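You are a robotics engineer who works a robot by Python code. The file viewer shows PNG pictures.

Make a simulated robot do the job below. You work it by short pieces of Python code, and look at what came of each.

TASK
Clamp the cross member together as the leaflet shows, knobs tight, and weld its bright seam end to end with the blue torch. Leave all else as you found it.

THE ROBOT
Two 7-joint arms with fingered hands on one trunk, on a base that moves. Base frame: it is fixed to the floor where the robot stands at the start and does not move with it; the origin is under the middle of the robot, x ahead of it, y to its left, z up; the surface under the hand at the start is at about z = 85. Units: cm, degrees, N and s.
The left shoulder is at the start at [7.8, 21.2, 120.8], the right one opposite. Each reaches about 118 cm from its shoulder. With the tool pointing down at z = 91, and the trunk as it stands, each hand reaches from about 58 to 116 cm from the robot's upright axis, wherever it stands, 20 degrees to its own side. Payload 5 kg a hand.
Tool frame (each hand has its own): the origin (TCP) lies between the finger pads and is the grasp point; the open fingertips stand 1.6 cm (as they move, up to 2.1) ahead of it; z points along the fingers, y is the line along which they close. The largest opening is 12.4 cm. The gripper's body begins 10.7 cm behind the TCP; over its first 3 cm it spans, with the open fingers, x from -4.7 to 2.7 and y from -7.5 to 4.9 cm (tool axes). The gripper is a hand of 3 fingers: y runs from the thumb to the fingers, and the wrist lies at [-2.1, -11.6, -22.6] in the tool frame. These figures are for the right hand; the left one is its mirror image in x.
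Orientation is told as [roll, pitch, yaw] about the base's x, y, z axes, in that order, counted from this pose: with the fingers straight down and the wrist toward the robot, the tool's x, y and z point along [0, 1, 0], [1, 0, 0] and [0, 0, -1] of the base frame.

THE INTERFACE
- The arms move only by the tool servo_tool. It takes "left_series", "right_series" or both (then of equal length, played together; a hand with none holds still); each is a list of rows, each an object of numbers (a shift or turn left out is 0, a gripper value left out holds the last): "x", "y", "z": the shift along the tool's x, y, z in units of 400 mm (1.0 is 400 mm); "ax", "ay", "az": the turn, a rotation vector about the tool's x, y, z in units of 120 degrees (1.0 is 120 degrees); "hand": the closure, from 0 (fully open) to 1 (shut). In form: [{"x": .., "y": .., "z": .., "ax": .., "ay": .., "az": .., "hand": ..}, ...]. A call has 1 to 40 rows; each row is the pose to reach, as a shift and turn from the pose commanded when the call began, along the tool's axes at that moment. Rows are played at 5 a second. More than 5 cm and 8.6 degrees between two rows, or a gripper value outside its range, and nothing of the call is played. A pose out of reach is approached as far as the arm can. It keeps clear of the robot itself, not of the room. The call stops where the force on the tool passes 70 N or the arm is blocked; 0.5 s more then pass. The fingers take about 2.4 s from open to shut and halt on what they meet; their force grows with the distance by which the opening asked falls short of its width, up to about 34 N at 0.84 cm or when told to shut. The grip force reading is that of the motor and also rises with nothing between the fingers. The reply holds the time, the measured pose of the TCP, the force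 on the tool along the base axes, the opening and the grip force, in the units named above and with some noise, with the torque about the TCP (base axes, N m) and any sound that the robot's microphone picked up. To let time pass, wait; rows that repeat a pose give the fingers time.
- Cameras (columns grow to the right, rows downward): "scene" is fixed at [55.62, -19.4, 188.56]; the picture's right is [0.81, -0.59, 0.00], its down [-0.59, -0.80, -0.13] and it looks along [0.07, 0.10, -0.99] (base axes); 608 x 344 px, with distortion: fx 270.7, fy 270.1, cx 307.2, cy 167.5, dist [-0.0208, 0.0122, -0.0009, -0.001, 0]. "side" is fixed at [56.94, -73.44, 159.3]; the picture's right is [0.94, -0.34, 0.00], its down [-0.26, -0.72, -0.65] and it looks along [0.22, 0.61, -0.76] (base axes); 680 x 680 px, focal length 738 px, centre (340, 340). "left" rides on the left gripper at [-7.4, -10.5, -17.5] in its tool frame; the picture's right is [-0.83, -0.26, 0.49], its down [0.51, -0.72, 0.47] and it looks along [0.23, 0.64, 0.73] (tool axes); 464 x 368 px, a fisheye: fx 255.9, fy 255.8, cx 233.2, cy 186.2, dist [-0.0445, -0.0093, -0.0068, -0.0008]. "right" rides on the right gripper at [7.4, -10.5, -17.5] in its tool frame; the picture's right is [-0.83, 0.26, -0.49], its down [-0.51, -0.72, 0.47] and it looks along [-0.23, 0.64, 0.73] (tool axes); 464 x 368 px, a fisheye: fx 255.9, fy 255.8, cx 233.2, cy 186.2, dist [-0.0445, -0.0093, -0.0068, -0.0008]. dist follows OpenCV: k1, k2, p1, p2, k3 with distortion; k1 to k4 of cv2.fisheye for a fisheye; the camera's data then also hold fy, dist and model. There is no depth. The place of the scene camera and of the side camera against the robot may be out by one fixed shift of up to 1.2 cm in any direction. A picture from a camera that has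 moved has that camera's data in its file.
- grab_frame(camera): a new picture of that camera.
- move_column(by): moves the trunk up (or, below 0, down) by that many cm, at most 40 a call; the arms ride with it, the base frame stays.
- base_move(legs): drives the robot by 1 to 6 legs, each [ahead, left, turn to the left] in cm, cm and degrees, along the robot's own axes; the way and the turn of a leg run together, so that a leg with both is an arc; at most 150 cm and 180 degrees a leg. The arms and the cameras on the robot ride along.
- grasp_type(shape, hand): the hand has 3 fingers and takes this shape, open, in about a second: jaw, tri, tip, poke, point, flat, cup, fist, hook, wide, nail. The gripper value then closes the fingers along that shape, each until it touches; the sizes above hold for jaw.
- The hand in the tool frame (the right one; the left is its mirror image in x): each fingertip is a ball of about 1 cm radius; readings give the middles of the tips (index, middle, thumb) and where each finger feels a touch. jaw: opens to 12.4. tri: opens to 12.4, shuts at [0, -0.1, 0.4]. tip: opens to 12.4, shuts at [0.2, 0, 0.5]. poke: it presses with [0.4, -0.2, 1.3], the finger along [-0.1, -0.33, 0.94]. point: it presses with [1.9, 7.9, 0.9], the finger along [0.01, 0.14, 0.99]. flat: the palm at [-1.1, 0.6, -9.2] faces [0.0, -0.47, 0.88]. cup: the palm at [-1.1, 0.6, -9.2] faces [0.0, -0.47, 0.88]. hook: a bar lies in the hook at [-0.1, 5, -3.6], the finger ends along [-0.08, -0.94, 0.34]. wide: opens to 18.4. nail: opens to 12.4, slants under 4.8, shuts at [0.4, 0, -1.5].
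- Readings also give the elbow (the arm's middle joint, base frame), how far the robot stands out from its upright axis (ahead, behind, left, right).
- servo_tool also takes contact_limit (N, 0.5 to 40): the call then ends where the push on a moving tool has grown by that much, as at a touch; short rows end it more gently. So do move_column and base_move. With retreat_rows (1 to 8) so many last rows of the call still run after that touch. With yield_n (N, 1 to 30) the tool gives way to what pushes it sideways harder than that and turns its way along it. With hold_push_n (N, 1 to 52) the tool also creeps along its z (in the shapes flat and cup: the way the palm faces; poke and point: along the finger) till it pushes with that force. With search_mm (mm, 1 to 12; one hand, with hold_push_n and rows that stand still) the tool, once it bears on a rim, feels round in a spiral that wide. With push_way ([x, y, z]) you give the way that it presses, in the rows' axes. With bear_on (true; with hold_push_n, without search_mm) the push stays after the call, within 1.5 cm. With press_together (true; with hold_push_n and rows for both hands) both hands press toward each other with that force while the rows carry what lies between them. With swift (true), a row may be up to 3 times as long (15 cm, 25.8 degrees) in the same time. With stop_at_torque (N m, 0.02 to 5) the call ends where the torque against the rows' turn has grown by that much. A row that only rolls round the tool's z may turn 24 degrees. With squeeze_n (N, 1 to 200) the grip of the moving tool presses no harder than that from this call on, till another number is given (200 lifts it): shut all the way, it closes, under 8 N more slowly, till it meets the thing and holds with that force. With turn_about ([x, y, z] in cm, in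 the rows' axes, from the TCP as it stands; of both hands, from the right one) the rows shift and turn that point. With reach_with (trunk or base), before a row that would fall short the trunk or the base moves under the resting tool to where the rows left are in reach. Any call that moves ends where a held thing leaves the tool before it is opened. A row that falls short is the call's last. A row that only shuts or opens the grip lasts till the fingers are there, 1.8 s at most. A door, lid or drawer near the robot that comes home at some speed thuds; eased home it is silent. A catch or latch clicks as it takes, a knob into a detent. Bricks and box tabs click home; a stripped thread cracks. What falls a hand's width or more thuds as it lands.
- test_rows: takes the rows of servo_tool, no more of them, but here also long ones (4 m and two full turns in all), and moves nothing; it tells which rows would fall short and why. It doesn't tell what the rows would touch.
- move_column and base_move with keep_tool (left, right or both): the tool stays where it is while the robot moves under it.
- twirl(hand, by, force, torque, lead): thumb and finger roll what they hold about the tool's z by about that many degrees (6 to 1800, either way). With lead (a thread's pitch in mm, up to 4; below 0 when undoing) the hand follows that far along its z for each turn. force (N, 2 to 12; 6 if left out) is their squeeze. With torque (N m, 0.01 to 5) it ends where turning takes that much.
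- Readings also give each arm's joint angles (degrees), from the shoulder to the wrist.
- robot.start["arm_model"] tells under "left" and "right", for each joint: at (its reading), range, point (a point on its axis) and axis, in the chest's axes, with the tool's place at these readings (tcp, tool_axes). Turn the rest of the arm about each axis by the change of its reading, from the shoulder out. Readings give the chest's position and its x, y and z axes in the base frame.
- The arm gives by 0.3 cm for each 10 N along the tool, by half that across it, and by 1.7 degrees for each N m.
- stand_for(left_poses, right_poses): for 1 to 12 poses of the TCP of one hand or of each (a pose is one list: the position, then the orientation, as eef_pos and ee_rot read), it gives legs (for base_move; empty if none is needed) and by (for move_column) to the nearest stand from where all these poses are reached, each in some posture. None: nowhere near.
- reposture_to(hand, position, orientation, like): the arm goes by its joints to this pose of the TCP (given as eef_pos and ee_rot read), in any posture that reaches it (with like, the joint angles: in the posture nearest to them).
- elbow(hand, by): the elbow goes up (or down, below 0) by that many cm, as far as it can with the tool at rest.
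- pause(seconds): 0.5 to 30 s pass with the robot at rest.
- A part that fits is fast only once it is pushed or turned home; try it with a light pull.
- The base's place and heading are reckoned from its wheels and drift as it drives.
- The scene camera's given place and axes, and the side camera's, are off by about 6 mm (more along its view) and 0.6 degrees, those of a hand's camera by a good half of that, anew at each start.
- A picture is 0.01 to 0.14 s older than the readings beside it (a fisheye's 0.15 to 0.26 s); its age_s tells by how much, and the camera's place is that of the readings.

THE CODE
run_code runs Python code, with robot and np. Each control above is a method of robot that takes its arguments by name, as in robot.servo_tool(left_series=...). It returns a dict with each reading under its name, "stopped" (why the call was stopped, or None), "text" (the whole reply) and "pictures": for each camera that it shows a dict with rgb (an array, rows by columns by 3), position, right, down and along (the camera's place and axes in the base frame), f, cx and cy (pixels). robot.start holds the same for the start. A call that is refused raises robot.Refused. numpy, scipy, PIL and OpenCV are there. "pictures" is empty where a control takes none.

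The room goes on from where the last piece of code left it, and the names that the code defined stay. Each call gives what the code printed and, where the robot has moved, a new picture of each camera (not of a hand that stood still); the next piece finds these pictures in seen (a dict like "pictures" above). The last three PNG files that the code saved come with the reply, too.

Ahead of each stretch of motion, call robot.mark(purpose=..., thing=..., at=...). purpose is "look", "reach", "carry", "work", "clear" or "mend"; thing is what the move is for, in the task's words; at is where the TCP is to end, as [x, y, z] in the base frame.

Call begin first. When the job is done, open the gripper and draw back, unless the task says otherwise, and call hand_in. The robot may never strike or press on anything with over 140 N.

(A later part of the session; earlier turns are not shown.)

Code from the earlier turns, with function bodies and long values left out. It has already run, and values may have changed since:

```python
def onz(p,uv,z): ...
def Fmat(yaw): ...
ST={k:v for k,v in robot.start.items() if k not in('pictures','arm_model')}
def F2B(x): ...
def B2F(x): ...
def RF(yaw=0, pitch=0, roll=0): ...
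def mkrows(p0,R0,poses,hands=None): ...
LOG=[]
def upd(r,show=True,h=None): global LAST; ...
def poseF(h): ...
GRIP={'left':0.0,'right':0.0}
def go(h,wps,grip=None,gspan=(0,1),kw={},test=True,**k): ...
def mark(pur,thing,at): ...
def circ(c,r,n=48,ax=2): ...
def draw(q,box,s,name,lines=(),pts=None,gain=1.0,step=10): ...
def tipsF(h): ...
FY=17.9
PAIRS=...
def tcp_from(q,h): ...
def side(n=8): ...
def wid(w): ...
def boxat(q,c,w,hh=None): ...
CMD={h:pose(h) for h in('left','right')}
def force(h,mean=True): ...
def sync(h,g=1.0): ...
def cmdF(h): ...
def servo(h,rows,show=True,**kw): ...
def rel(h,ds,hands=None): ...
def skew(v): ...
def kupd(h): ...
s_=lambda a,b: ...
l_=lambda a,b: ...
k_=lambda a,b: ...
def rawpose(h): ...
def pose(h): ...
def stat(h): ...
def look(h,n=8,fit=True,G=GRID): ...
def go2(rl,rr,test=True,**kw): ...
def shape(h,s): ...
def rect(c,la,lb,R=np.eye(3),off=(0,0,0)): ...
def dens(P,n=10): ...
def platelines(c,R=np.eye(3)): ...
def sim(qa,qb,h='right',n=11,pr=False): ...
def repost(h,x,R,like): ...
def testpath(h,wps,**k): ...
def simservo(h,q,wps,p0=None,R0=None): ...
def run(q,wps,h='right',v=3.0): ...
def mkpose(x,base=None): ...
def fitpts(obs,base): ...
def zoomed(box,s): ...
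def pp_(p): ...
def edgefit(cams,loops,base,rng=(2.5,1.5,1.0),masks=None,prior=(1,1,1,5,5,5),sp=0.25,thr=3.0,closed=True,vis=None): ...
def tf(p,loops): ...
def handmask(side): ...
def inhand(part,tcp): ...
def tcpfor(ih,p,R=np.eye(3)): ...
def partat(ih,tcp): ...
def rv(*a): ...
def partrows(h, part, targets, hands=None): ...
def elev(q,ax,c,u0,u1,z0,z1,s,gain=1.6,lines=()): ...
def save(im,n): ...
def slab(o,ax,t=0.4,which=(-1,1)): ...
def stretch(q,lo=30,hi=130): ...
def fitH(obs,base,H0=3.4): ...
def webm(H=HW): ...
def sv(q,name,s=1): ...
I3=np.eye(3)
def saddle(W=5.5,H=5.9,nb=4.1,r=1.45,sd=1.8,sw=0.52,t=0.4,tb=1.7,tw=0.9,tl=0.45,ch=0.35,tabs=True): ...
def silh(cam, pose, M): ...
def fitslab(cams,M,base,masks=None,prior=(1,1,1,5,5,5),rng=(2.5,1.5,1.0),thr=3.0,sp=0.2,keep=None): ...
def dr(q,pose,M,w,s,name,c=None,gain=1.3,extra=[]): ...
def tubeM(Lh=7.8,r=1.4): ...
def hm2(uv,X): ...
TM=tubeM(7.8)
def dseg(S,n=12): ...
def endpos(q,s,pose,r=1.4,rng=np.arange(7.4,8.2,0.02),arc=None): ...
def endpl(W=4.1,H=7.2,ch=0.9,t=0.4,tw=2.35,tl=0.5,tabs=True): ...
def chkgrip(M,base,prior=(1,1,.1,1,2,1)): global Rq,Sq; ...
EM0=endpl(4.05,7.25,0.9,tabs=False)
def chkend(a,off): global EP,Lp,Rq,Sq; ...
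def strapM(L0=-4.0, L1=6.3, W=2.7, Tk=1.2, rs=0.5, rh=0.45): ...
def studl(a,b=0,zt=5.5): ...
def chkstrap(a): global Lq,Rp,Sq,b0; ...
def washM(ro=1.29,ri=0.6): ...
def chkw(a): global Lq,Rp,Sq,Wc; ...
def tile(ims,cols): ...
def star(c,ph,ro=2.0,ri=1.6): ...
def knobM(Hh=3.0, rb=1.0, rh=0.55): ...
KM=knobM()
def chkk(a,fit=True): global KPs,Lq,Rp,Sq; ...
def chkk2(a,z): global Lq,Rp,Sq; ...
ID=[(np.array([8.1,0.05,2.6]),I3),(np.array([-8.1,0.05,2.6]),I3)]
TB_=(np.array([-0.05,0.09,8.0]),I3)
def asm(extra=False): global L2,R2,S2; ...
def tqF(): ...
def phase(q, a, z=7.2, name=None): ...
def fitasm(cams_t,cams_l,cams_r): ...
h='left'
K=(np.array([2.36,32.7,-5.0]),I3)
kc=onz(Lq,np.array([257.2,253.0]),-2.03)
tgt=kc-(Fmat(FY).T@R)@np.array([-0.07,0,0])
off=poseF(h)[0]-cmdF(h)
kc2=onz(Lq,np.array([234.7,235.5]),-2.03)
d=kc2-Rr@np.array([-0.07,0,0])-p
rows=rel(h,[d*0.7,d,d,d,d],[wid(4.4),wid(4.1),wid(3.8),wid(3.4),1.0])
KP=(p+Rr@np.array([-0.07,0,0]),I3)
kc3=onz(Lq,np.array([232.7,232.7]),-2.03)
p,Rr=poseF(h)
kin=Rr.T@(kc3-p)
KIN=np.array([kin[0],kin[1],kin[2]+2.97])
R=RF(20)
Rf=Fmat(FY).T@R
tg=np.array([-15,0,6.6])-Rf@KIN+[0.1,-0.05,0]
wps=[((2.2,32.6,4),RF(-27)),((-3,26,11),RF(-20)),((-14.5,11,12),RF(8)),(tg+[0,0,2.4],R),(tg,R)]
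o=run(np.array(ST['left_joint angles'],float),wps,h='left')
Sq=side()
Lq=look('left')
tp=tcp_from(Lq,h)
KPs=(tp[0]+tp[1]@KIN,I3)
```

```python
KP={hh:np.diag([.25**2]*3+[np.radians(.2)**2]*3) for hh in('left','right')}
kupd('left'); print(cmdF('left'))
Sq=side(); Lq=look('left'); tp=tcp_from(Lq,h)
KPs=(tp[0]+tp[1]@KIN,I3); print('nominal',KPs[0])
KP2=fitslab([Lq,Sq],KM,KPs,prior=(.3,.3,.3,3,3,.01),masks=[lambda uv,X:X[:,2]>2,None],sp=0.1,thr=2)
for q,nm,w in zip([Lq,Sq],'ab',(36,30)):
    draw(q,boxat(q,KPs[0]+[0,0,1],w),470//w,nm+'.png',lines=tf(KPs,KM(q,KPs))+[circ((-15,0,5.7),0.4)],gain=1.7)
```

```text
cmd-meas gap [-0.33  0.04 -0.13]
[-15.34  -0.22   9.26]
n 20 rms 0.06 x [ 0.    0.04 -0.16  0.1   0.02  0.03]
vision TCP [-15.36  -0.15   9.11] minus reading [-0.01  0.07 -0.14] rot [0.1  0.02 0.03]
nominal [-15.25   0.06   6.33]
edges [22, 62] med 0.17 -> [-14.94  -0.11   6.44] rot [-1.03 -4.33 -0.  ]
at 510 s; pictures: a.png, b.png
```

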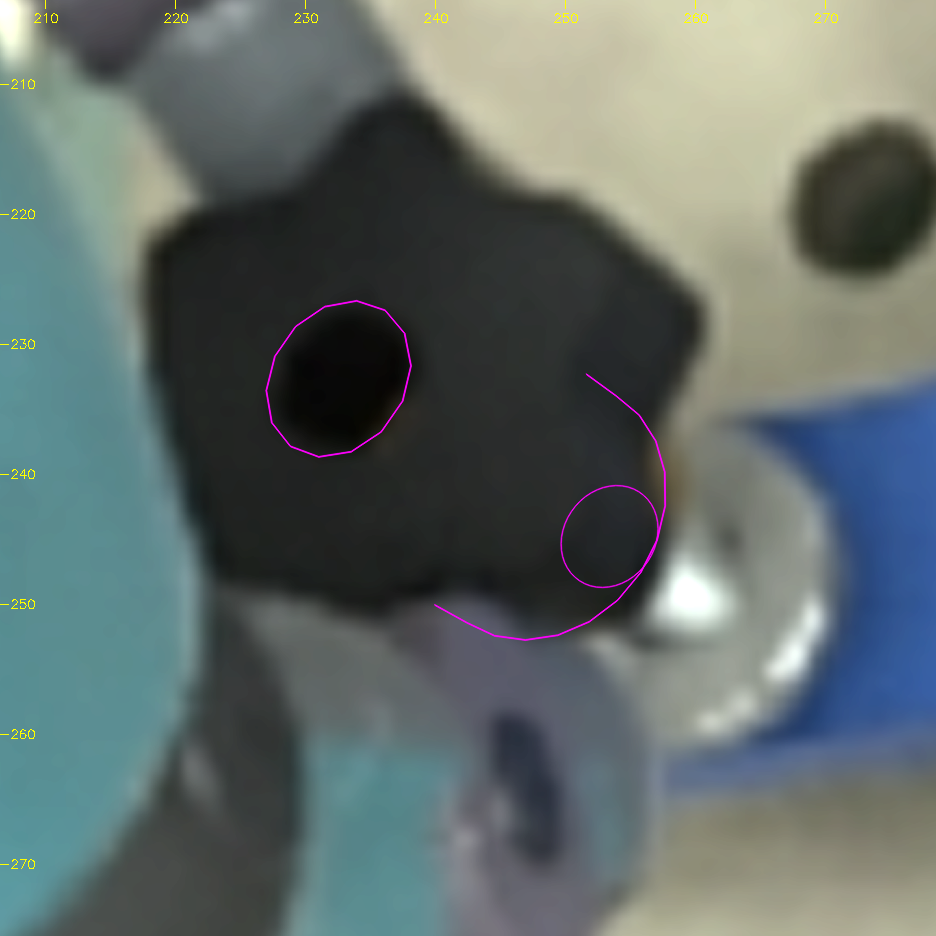

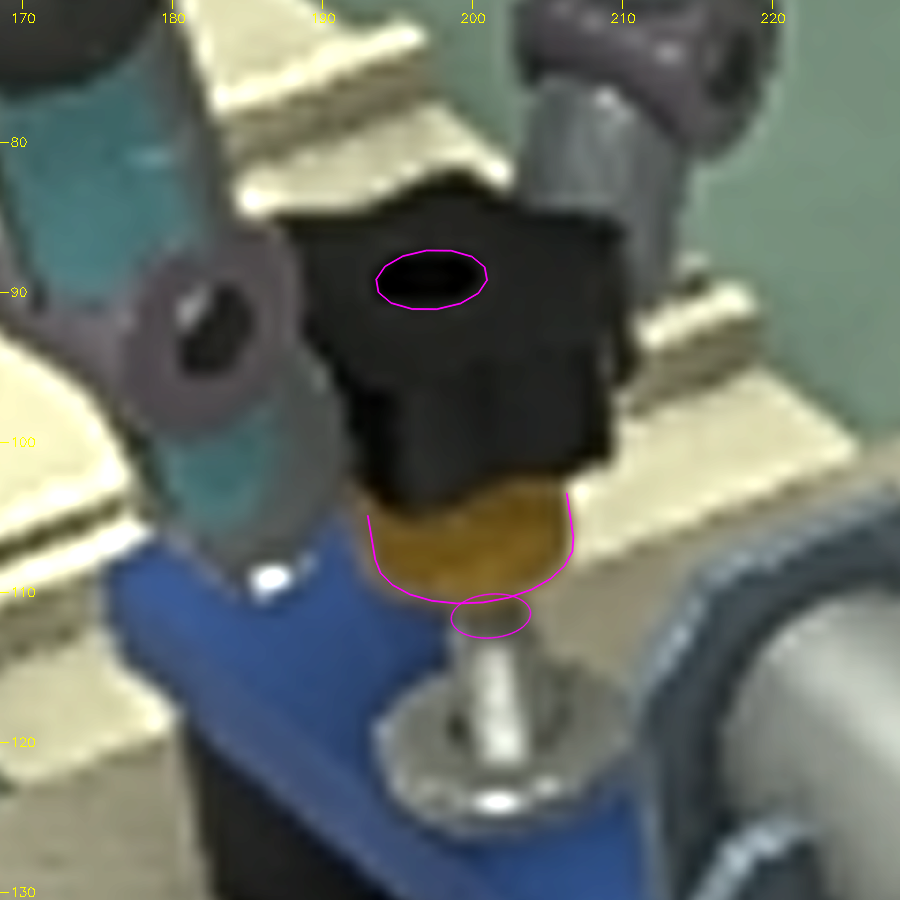

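```python
d=np.array([0.2,0.0,0])
rows=rel(h,[d+[0,0,-0.25],d+[0,0,-0.6],d+[0,0,-0.95],d+[0,0,-1.25],d+[0,0,-1.5],d+[0,0,-1.7],d+[0,0,-1.9]])
r=servo(h,rows,contact_limit=3.5)
print(force(h),ST['left_touch'])
Sq=side(); Lq=look('left'); tp=tcp_from(Lq,h)
KPs=(tp[0]+tp[1]@KIN,I3); print('nominal',KPs[0])
Kc=(np.array([-15,0,KPs[0][2]]),I3)
for q,nm,w in zip([Lq,Sq],'ab',(36,30)):
    draw(q,boxat(q,KPs[0]+[0,0,1],w),470//w,nm+'.png',lines=tf(Kc,KM(q,Kc)),gain=1.7)
```

```text
STOPPED: stopped in row 5 (left hand): the force on the tool changed by as much as was asked; the commanded pose now lies on the row's line, as far along as the tool got
  | left_touch: [[-0.21, 2.05, 0.49], -, [0.0, -1.91, 0.36]] | left joints allow a turn about the tool's z of: [260.0, -80.0] | stopped in row 5 (left hand): the force on the tool changed by as much as was asked; the commanded pose now lies on the row's line, as far along as the tool got
left t=511.1 F[-14.95  -0.08   8.48] rpy[ 0.1  0.1 19.8] force(F)[-0.83  0.37  0.1 ] tq[0.02 0.03 0.  ] w=3.37 g=15.8 q=[127, 56, -99, 119, 56, -93, 101] elbF[-56. -22.  34.]
[0.1 0.9 0.1] [[-0.21, 2.05, 0.49], None, [0.0, -1.91, 0.36]]
n 19 rms 0.06 x [-0.   -0.12 -0.09  0.02 -0.02  0.01]
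vision TCP [-14.95  -0.19   8.39] minus reading [ 0.   -0.11 -0.09] rot [ 0.02 -0.02  0.01]
nominal [-14.83   0.01   5.61]
at 511 s; pictures: scene, left, side, a.png, b.png
```

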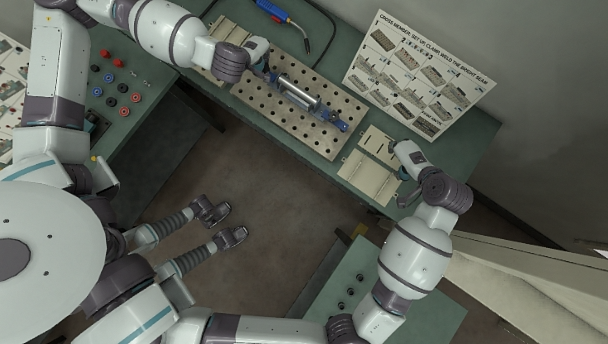

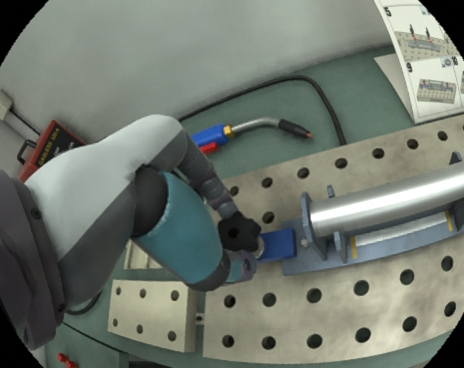

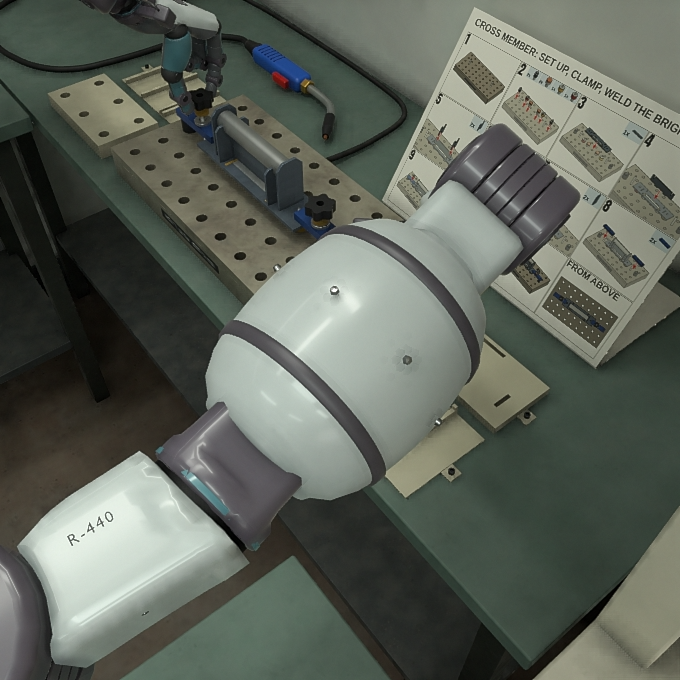

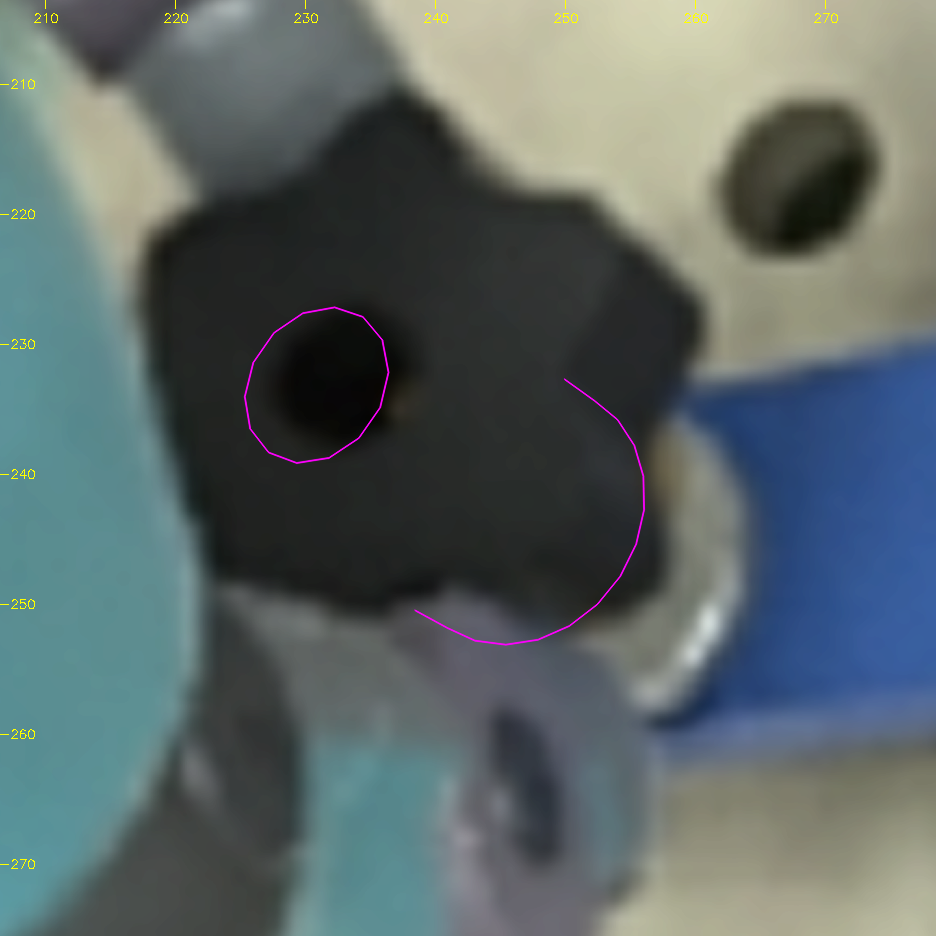

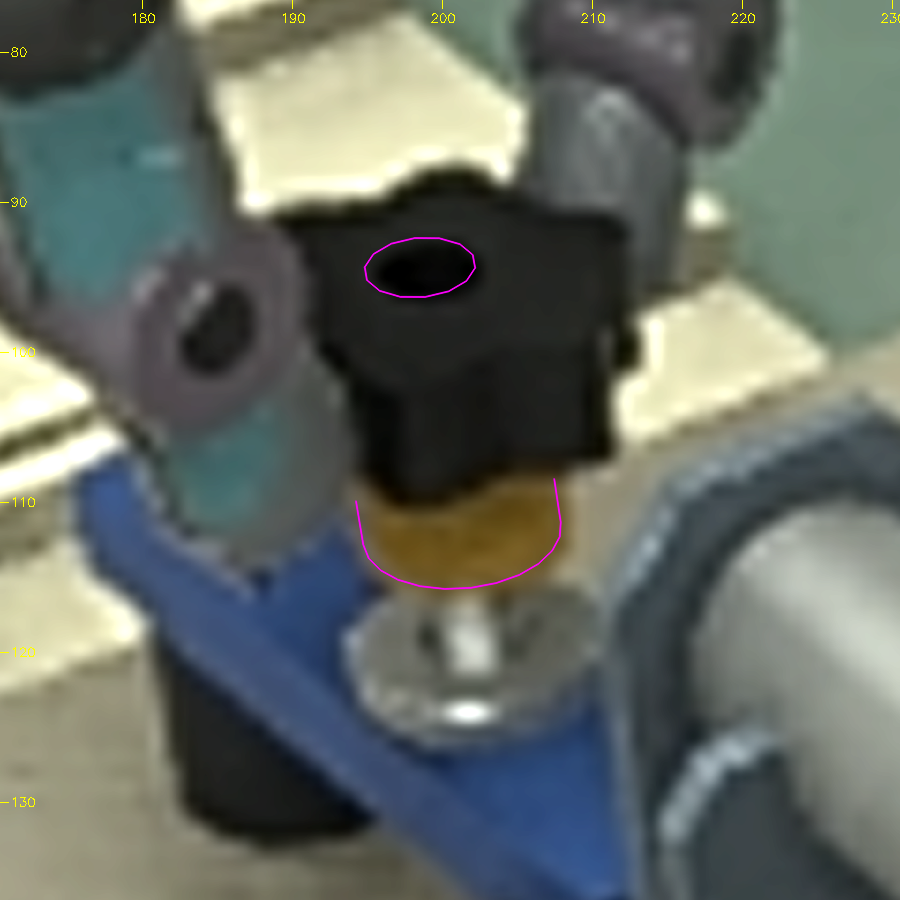

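```python
print(cmdF(h))
d=np.array([-0.22,0.04,0])
rows=rel(h,[d+[0,0,0.02],d+[0,0,-0.15],d+[0,0,-0.35],d+[0,0,-0.55],d+[0,0,-0.75],d+[0,0,-0.95],d+[0,0,-1.1]])
r=servo(h,rows,contact_limit=3.5)
print(force(h),ST['left_touch'])
Sq=side(); Lq=look('left'); tp=tcp_from(Lq,h)
KPs=(tp[0]+tp[1]@KIN,I3); print('nominal',KPs[0])
Kc=(np.array([-15,0,KPs[0][2]]),I3)
for q,nm,w in zip([Lq,Sq],'ab',(36,30)):
    draw(q,boxat(q,KPs[0]+[0,0,1],w),470//w,nm+'.png',lines=tf(Kc,KM(q,Kc)),gain=1.7)
```

```text
[-15.14  -0.22   8.48]
STOPPED: stopped in row 7 (left hand): the force on the tool changed by as much as was asked; the commanded pose now lies on the row's line, as far along as the tool got
  | left_touch: [[-0.2, 2.05, 0.5], -, [-0.07, -1.92, 0.31]] | left joints allow a turn about the tool's z of: [260.0, -80.0] | stopped in row 7 (left hand): the force on the tool changed by as much as was asked; the commanded pose now lies on the row's line, as far along as the tool got
left t=513.0 F[-15.22  -0.09   7.57] rpy[ 0.1  0.  19.8] force(F)[-0.92  0.72 -1.5 ] tq[ 0.08  0.01 -0.03] w=3.42 g=15.8 q=[126, 56, -99, 119, 55, -92, 101] elbF[-56. -22.  34.]
[ 0.4  1.1 -1.5] [[-0.2, 2.05, 0.5], None, [-0.07, -1.92, 0.31]]
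n 20 rms 0.06 x [-0.01 -0.08  0.01  0.01  0.    0.01]
vision TCP [-15.23  -0.17   7.58] minus reading [-0.01 -0.08  0.01] rot [0.01 0.   0.01]
nominal [-15.11   0.05   4.8 ]
at 513 s; pictures: scene, left, side, a.png, b.png
```

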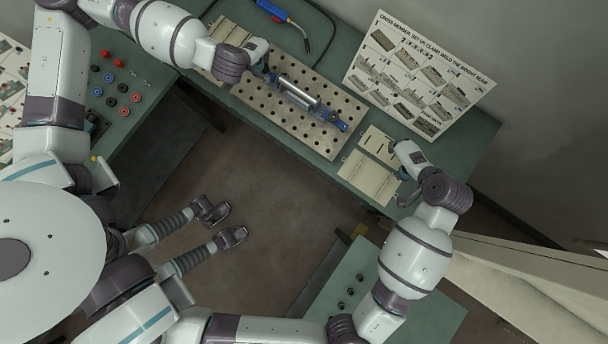

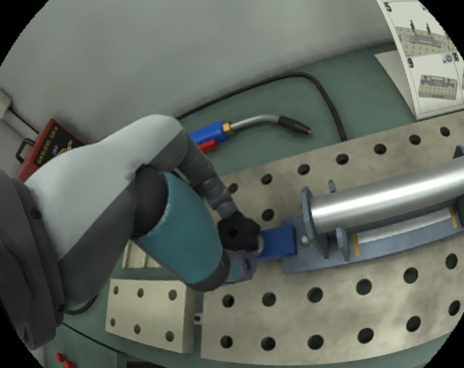

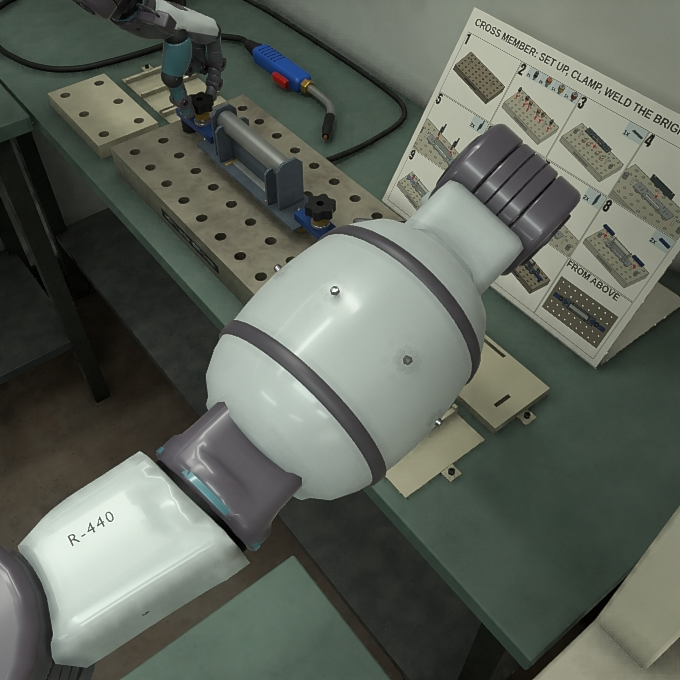

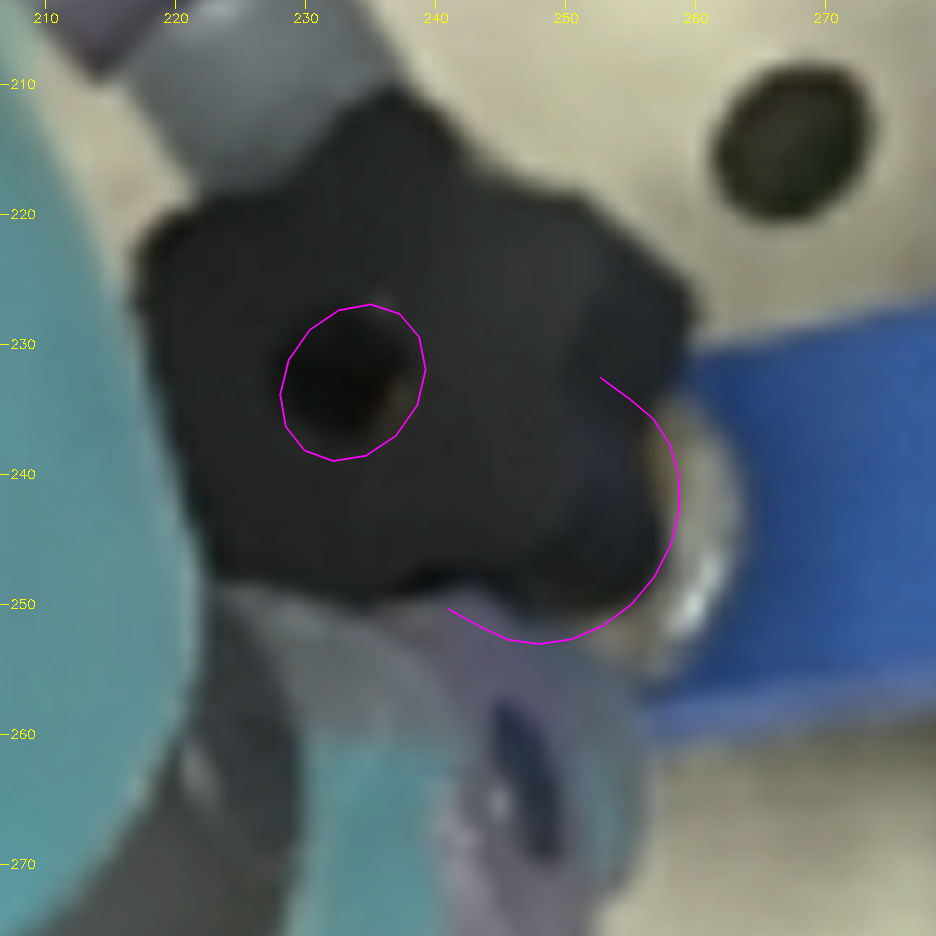

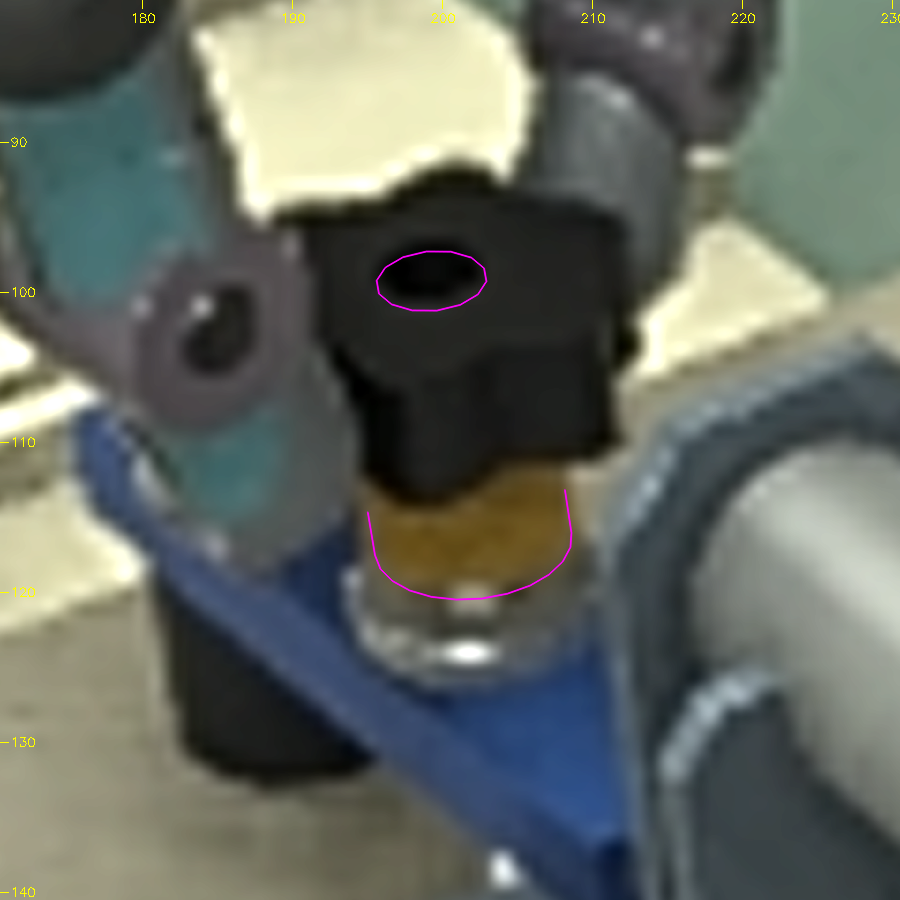

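```python
for i,l in enumerate(LOG):
    if 'strokes' in l or 'fingers rolled' in l:
        print(i,{k:v for k,v in l.items() if k in('stopped','clock','fingers rolled','strokes','left_gripper_width','left_ft_torque','left_wrist_force')},B2F(l['left_eef_pos']))
print(len(LOG))
for l in LOG[-22:-7]:
    print(l.get('clock'),l.get('stopped'),np.round(B2F(l['left_eef_pos']),2),l['left_ee_rot'],l['left_ft_torque'],l['left_gripper_width'],l['left_grasp_force'])
```

```text
132 {'stopped': None, 'clock': 396.2, 'left_wrist_force': [0.3, 0.3, -0.2], 'left_ft_torque': [-0.01, 0.03, 0.0], 'left_gripper_width': 4.41, 'fingers rolled': 359.0, 'strokes': 11} [15.   -0.02  7.31]
133 {'stopped': None, 'clock': 476.8, 'left_wrist_force': [0.6, -3.5, -1.0], 'left_ft_torque': [0.01, -0.01, -0.06], 'left_gripper_width': 6.68, 'fingers rolled': 943.0, 'strokes': 23} [13.85 -1.5   6.72]
149
365.2 None [ 0.74 24.94 -2.4 ] [0.1, -0.1, 3.6] [-0.01, -0.02, 0.02] 4.14 0.1
366.7 None [ 0.79 25.2  -2.32] [0.1, -0.1, 3.6] [0.02, 0.0, 0.04] 3.41 16.2
370.3 None [14.76  0.05  9.37] [0.0, -0.2, 47.6] [0.01, -0.02, 0.0] 3.42 16.0
372.7 stopped in row 9 (left hand): the force on the tool changed by as much as was asked; the commanded pose now lies on the row's line, as far along as the tool got [14.89 -0.02  7.45] [0.0, -0.1, 47.7] [0.02, -0.07, 0.01] 3.47 16.1
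373.8 stopped in row 2 (left hand): the force on the tool changed by as much as was asked; the commanded pose now lies on the row's line, as far along as the tool got [14.91  0.02  7.44] [0.0, -0.1, 47.7] [0.05, -0.05, 0.04] 3.48 16.2
396.2 None [15.   -0.02  7.31] [0.0, 0.0, 47.6] [-0.01, 0.03, 0.0] 4.41 0.0
476.8 None [13.85 -1.5   6.72] [0.3, -0.3, -92.0] [0.01, -0.01, -0.06] 6.68 0.1
478.2 None [14.88  0.15  7.05] [0.3, -0.4, -91.9] [0.0, -0.01, 0.02] 4.85 0.1
482.4 None [14.92  0.23  6.89] [-0.2, 0.2, 28.2] [0.02, 0.0, 0.0] 4.88 0.1
484.2 None [14.9   0.25  6.87] [-0.1, 0.2, 28.1] [-0.03, 0.04, 0.01] 4.88 0.1
485.9 None [14.79  0.18  6.89] [-0.1, 0.1, 28.3] [-0.01, 0.03, 0.16] 3.4 34.2
488.4 None [14.84  0.23  6.99] [-0.2, 0.3, -1.2] [0.01, -0.02, 0.51] 3.34 34.2
490.3 None [15.09 -0.09  6.83] [-0.1, -0.2, -21.1] [0.0, 0.01, 0.55] 3.34 34.2
493.1 None [15.36 -0.18  6.98] [-0.2, -0.4, -19.8] [-0.04, 0.03, 0.03] 5.21 0.1
496.2 None [-10.95   1.15   9.13] [0.1, 0.3, 16.0] [0.02, 0.01, 0.01] 1.03 0.0
at 513 s; pictures: none, as the robot has not moved
```

```python
mark('work','knob',(-15.2,-0.15,7.1))
r=robot.twirl(hand='left',by=900,force=7,lead=1.5)
upd(r,h=h); sync(h); GRIP[h]=wid(ST['left_gripper_width'])
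Sq=side(); Lq=look('left'); tp=tcp_from(Lq,h)
Kc=(np.array([-15,0,4.4]),I3)
for q,nm,w in zip([Lq,Sq],'ab',(36,30)):
    draw(q,boxat(q,Kc[0]+[0,0,1],w),470//w,nm+'.png',lines=tf(Kc,KM(q,Kc)),gain=1.7)
```

```text
| fingers rolled: 899.0 | strokes: 25
left t=562.5 F[-15.31  -0.24   7.35] rpy[ 0.1  0.2 19.8] force(F)[-0.44 -0.38 -0.1 ] tq[-0.03 -0.    0.  ] w=4.45 g=0.0 q=[126, 56, -99, 119, 55, -92, 101] elbF[-56. -23.  33.]
n 19 rms 0.07 x [ 0.12 -0.01 -0.07  0.07 -0.02 -0.02]
vision TCP [-15.18  -0.22   7.28] minus reading [ 0.12  0.01 -0.07] rot [ 0.07 -0.02 -0.02]
at 563 s; pictures: scene, left, side, a.png, b.png
```

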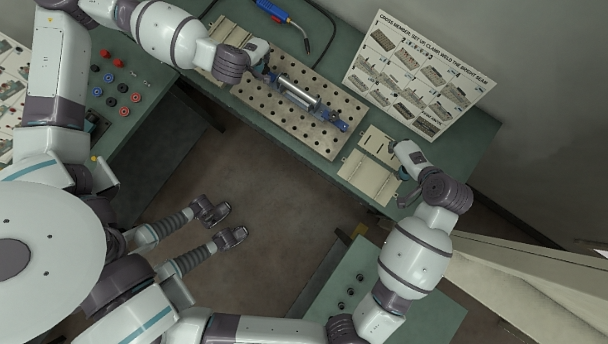

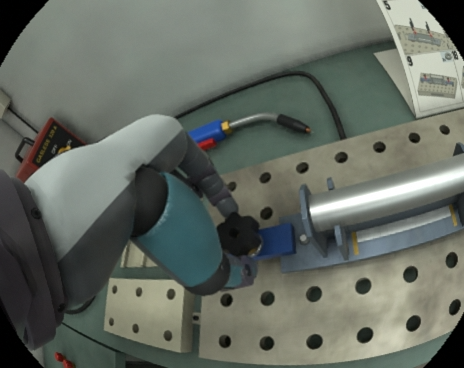

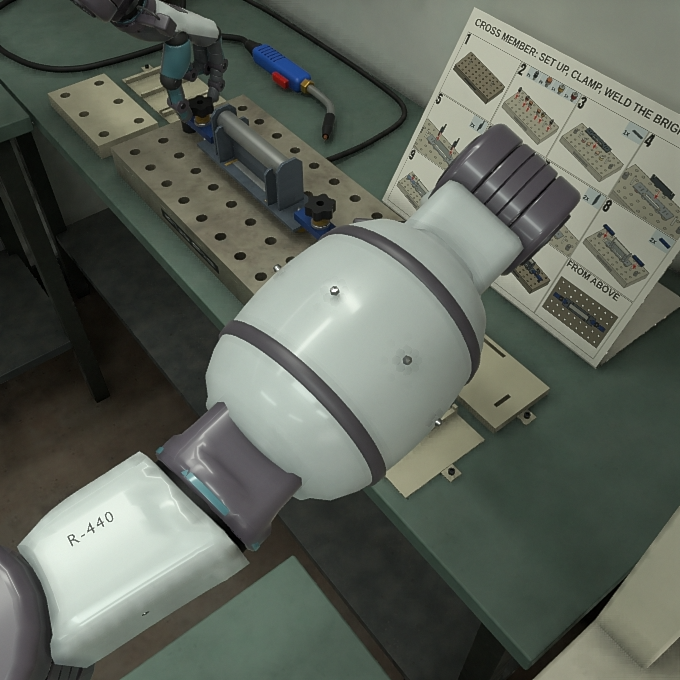

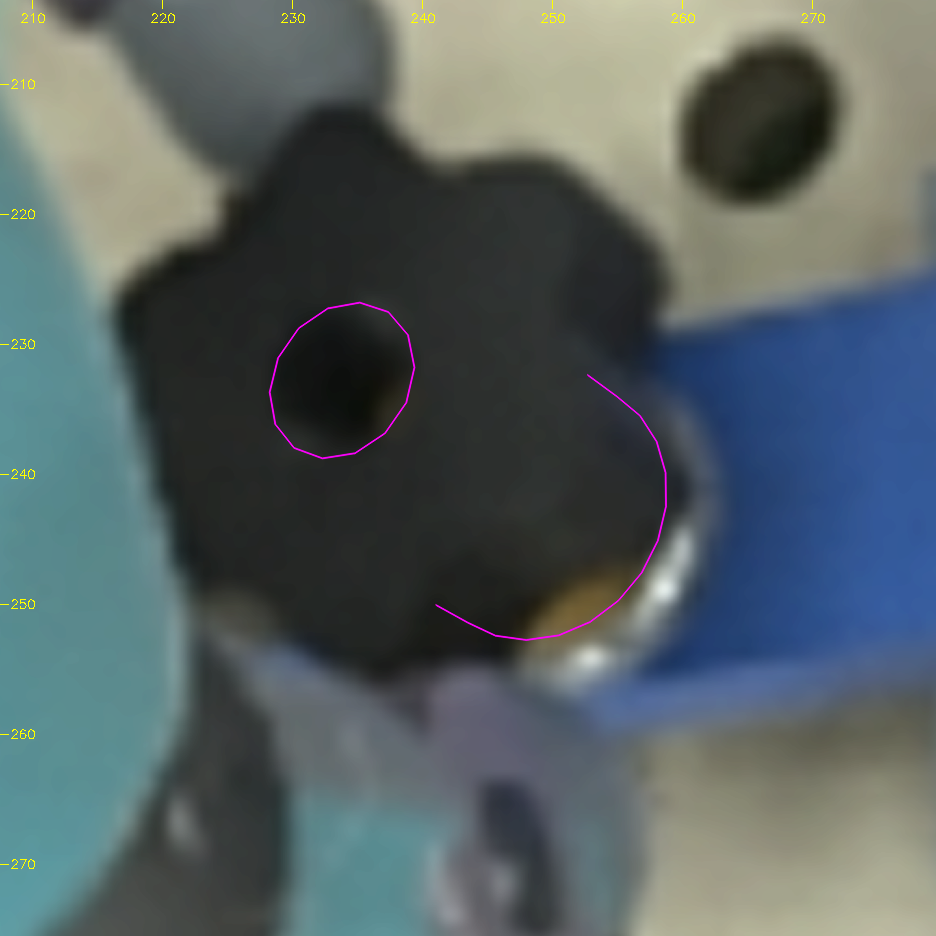

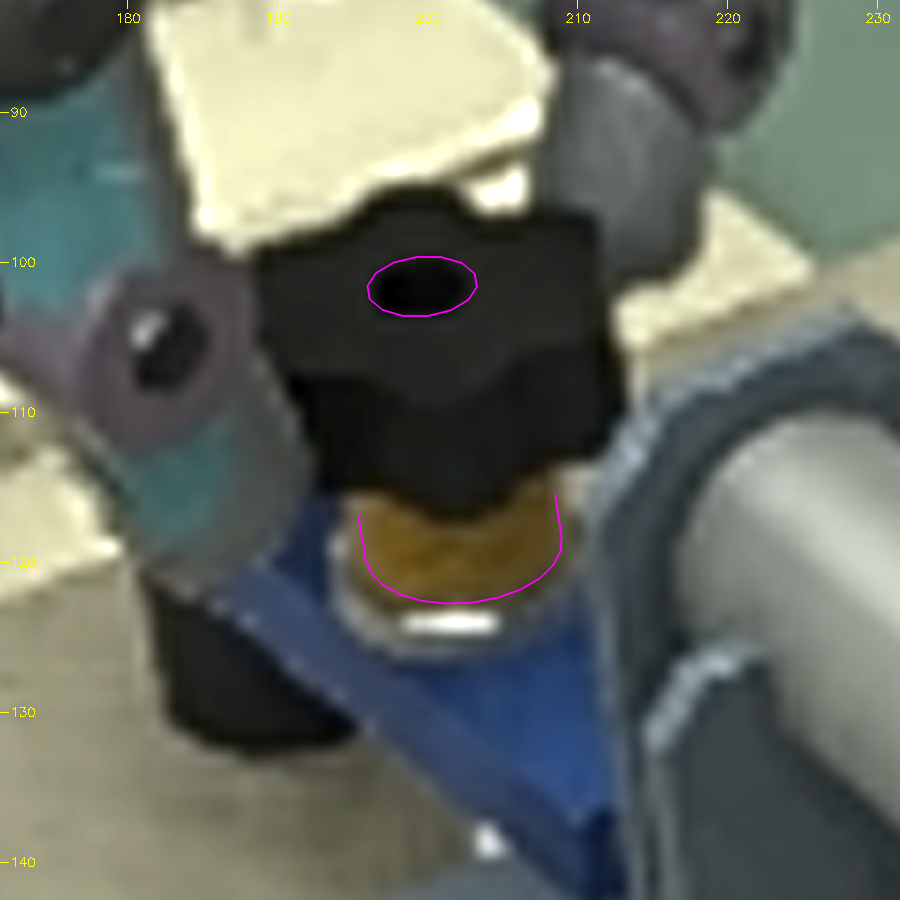

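```python
r=robot.twirl(hand='left',by=420,force=10,lead=1.75)
upd(r,h=h); sync(h); GRIP[h]=wid(ST['left_gripper_width'])
Sq=side(); Lq=look('left'); tp=tcp_from(Lq,h)
Kc=(np.array([-15,0,4.25]),I3)
for q,nm,w in zip([Lq,Sq],'ab',(36,30)):
    draw(q,boxat(q,Kc[0]+[0,0,1],w),470//w,nm+'.png',lines=tf(Kc,KM(q,Kc)),gain=1.7)
Kr=(np.array([15,0,4.25]),I3)
draw(Sq,boxat(Sq,Kr[0]+[0,0,1],30),15,'c.png',lines=tf(Kr,KM(Sq,Kr)),gain=1.7)
```

```text
STOPPED: the grip shut on nothing
  | left_mean force: [3.85, -12.89, 2.75] | right_mean force: [0.0, -0.03, -0.06] | fingers rolled: 368.0 | strokes: 12
left t=613.7 F[-12.84  -0.5    8.03] rpy[0.2 0.4 7.3] force(F)[13.45 -0.3   2.75] tq[-0.05 -0.02  0.08] w=1.26 g=34.3 q=[117, 57, -88, 120, 53, -90, 88] elbF[-56. -23.  30.]
n 21 rms 0.08 x [ 0.03 -0.05  0.    0.02 -0.   -0.12]
vision TCP [-12.8   -0.52   8.04] minus reading [ 0.05 -0.02  0.01] rot [ 0.02 -0.   -0.12]
at 614 s; pictures: scene, left, side, a.png, b.png, c.png
```

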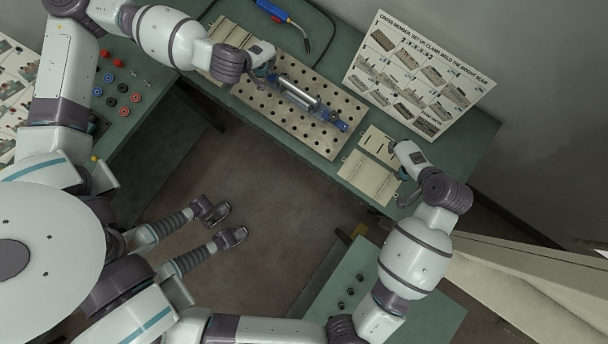

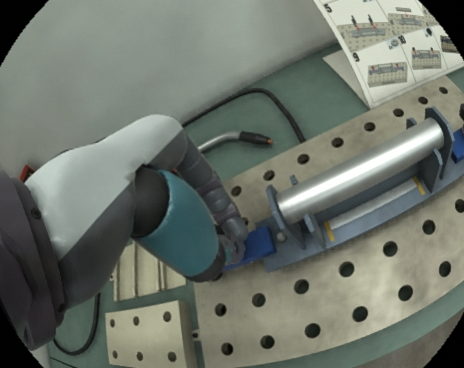

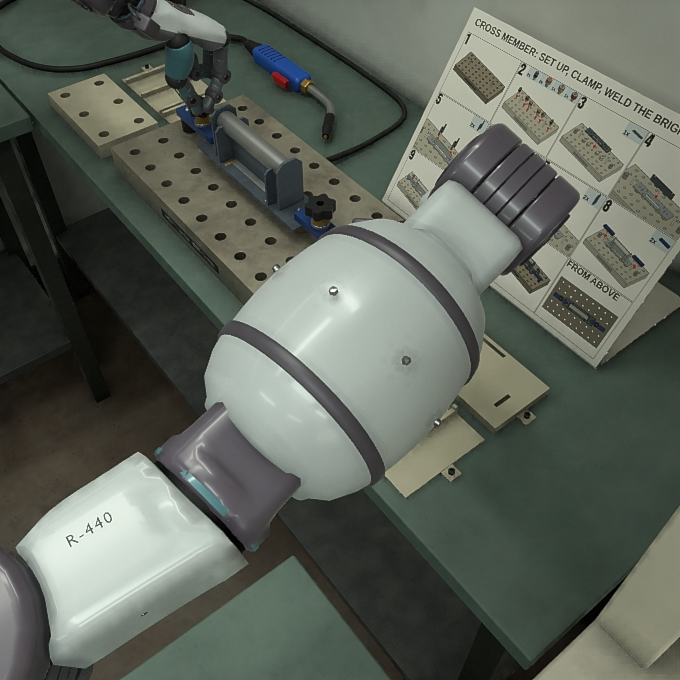

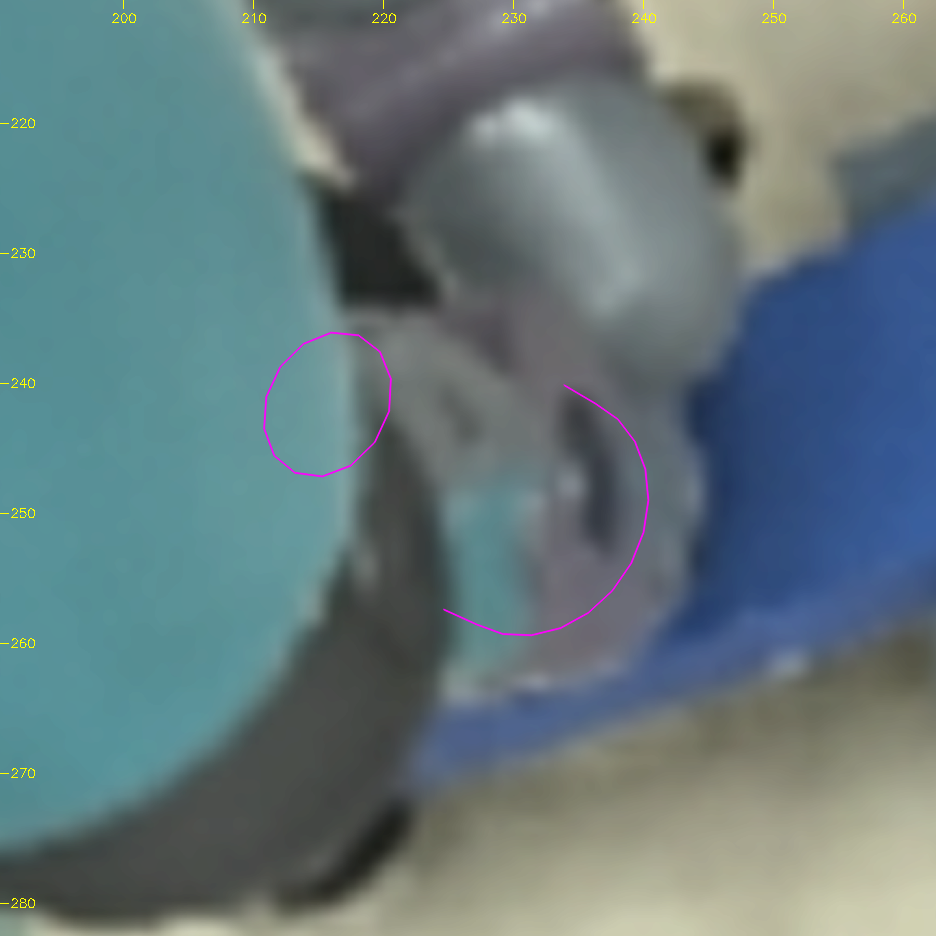

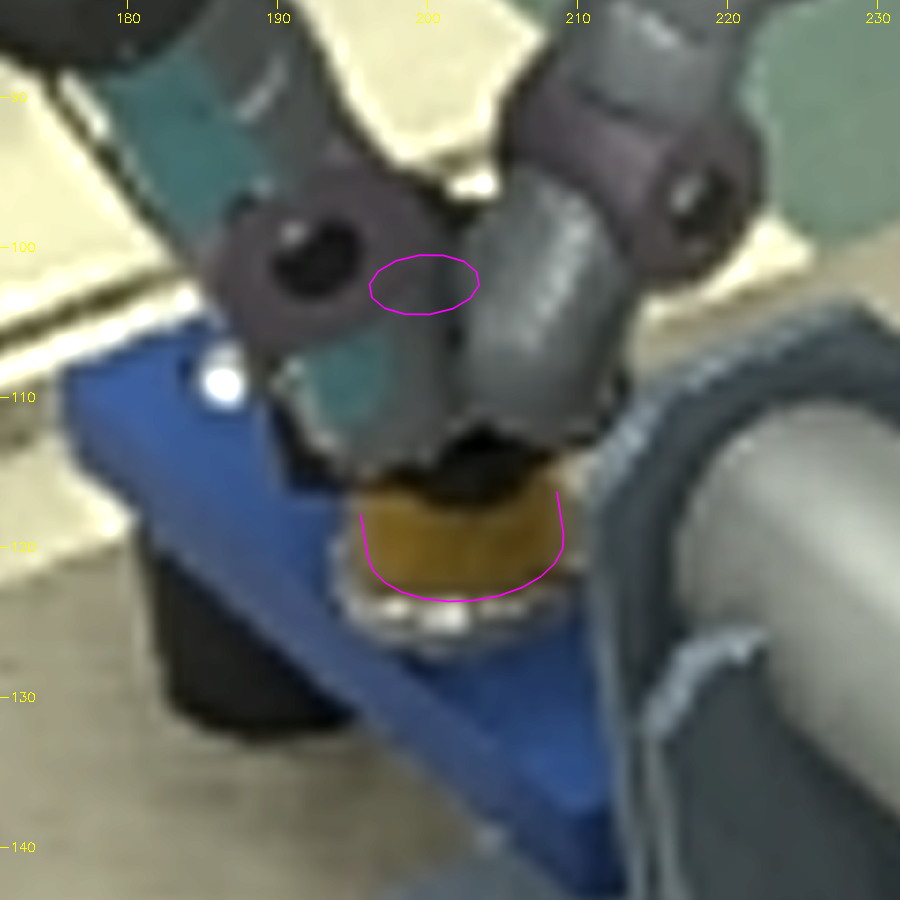

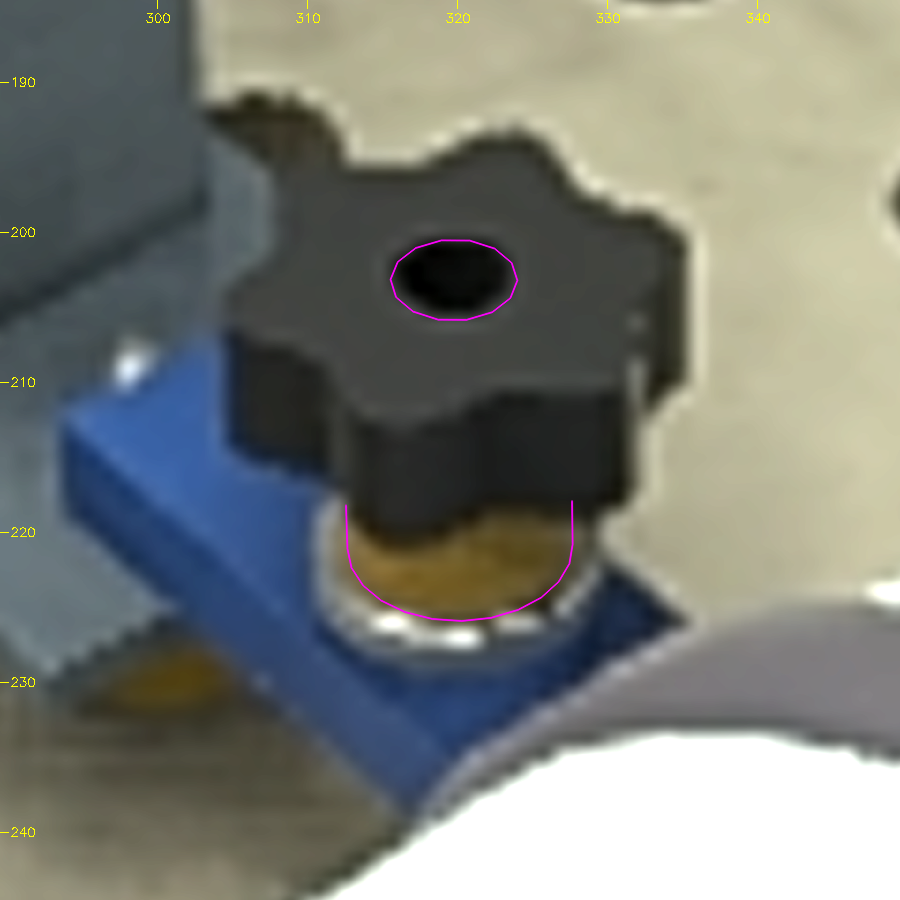

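```python
print(r['text'][:1500])
mark('mend','knob',(-15.1,-0.05,6.9))
p0,R0=CMD[h]; print(cmdF(h))
c=cmdF(h)
tg=[(c+[0.1,0,0],RF(7.3)),(c+[0.15,0,0],RF(7.3)),(c+[0.15,0.1,0],RF(7.3)),(c+[0.1,0.2,0],RF(8)),(c+[0,0.3,0],RF(9)),((-13.5,-0.1,7.8),RF(12)),((-14.2,-0.05,7.5),RF(16)),((-14.8,-0.05,7.15),RF(20)),((-15.1,-0.05,6.95),RF(23))]
hs=[wid(1.6),wid(2.6),wid(3.6),wid(4.6),wid(5.2),wid(5.2),wid(5.2),wid(5.2),wid(5.2)]
rows=mkrows(p0,R0,[(F2B(a),b) for a,b in tg],hs)
r=servo(h,rows)
S2=side(12); Lq=look('left'); tp=tcp_from(Lq,h)
draw(S2,boxat(S2,(-3,0,6),75,65),7,'b.png',gain=1.5,lines=sum([tf(e,silh(S2,e,EM0)) for e in ID],[])+tf(TB_,TM(S2,TB_)))
draw(Lq,boxat(Lq,(-11,0,6),70,50),7,'a.png',gain=1.5,lines=sum([tf(e,silh(Lq,e,EM0)) for e in ID],[])+tf(TB_,TM(Lq,TB_))+tf(Kc,KM(Lq,Kc)))
```

```text
clock: 613.7
left_eef_pos: [71.45, 24.57, 98.03]
left_ee_rot: [0.2, 0.4, 25.2]
left_wrist_force: [-4.9, -2.9, 0.6]
left_mean force: [3.85, -12.89, 2.75]
left_ft_torque: [-0.03, 0.04, 0.08]
left_gripper_width: 1.26
left_grasp_force: 34.3
left_shape: tip
left_fingertips: [[-0.61, -0.05, -0.1], [1.13, -0.3, -7.16], [0.52, -0.96, -0.05]]
left_joint angles: [117.3, 56.7, -87.6, 119.7, 52.7, -89.9, 87.7]
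left_elbow: [36.86, 59.21, 119.74]
right_eef_pos: [85.13, -26.39, 102.17]
right_ee_rot: [0.1, -0.2, 65.9]
right_wrist_force: [0.3, 0.4, -0.2]
right_mean force: [0.0, -0.03, -0.06]
right_ft_torque: [-0.02, -0.02, -0.05]
right_gripper_width: 5.6
right_grasp_force: 0.1
right_shape: tip
right_fingertips: [[0.03, 3.79, 0.48], [-1.17, -0.37, -5.66], [0.1, -3.89, 0.21]]
right_joint angles: [110.4, 47.8, -70.1, 76.6, 104.6, -72.3, -40.5]
right_elbow: [42.24, -54.21, 116.46]
trunk travel left (down, up): [-40.3, 16.1]
robot x, y, heading: [0.26, -0.07, -0.3]
stands out: [90.2, 27.0, 67.0, 63.1]
chest position: [5.99, -0.07, 121.7]
chest axes: [[0.8707, 0.0003, -0.4918], [-0.0002, 1.0, 0.0001], [0.4918, 0.0, 0.8707]]
fingers rolled: 368.0
strokes: 12
stopped: the grip shut on nothing
[-13.05  -0.49   7.95]
  | left joints allow a turn about the tool's z of: [260.0, -90.0]
left t=616.6 F[-14.83   0.12   6.9 ] rpy[-0.1  0.1 22.7] force(F)[-0.26  0.5  -0.8 ] tq[ 0.01 -0.03  0.01] w=4.83 g=0.0 q=[116, 55, -87, 118, 52, -99, 100] elbF[-55. -22.  29.]
cmd-meas gap [ 0.27  0.17 -0.05]
n 18 rms 0.06 x [ 0.04 -0.11  0.15  0.22 -0.27 -0.36]
vision TCP [-14.66   0.15   7.03] minus reading [0.17 0.03 0.13] rot [ 0.22 -0.27 -0.36]
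at 617 s; pictures: scene, left, side, b.png, a.png
```

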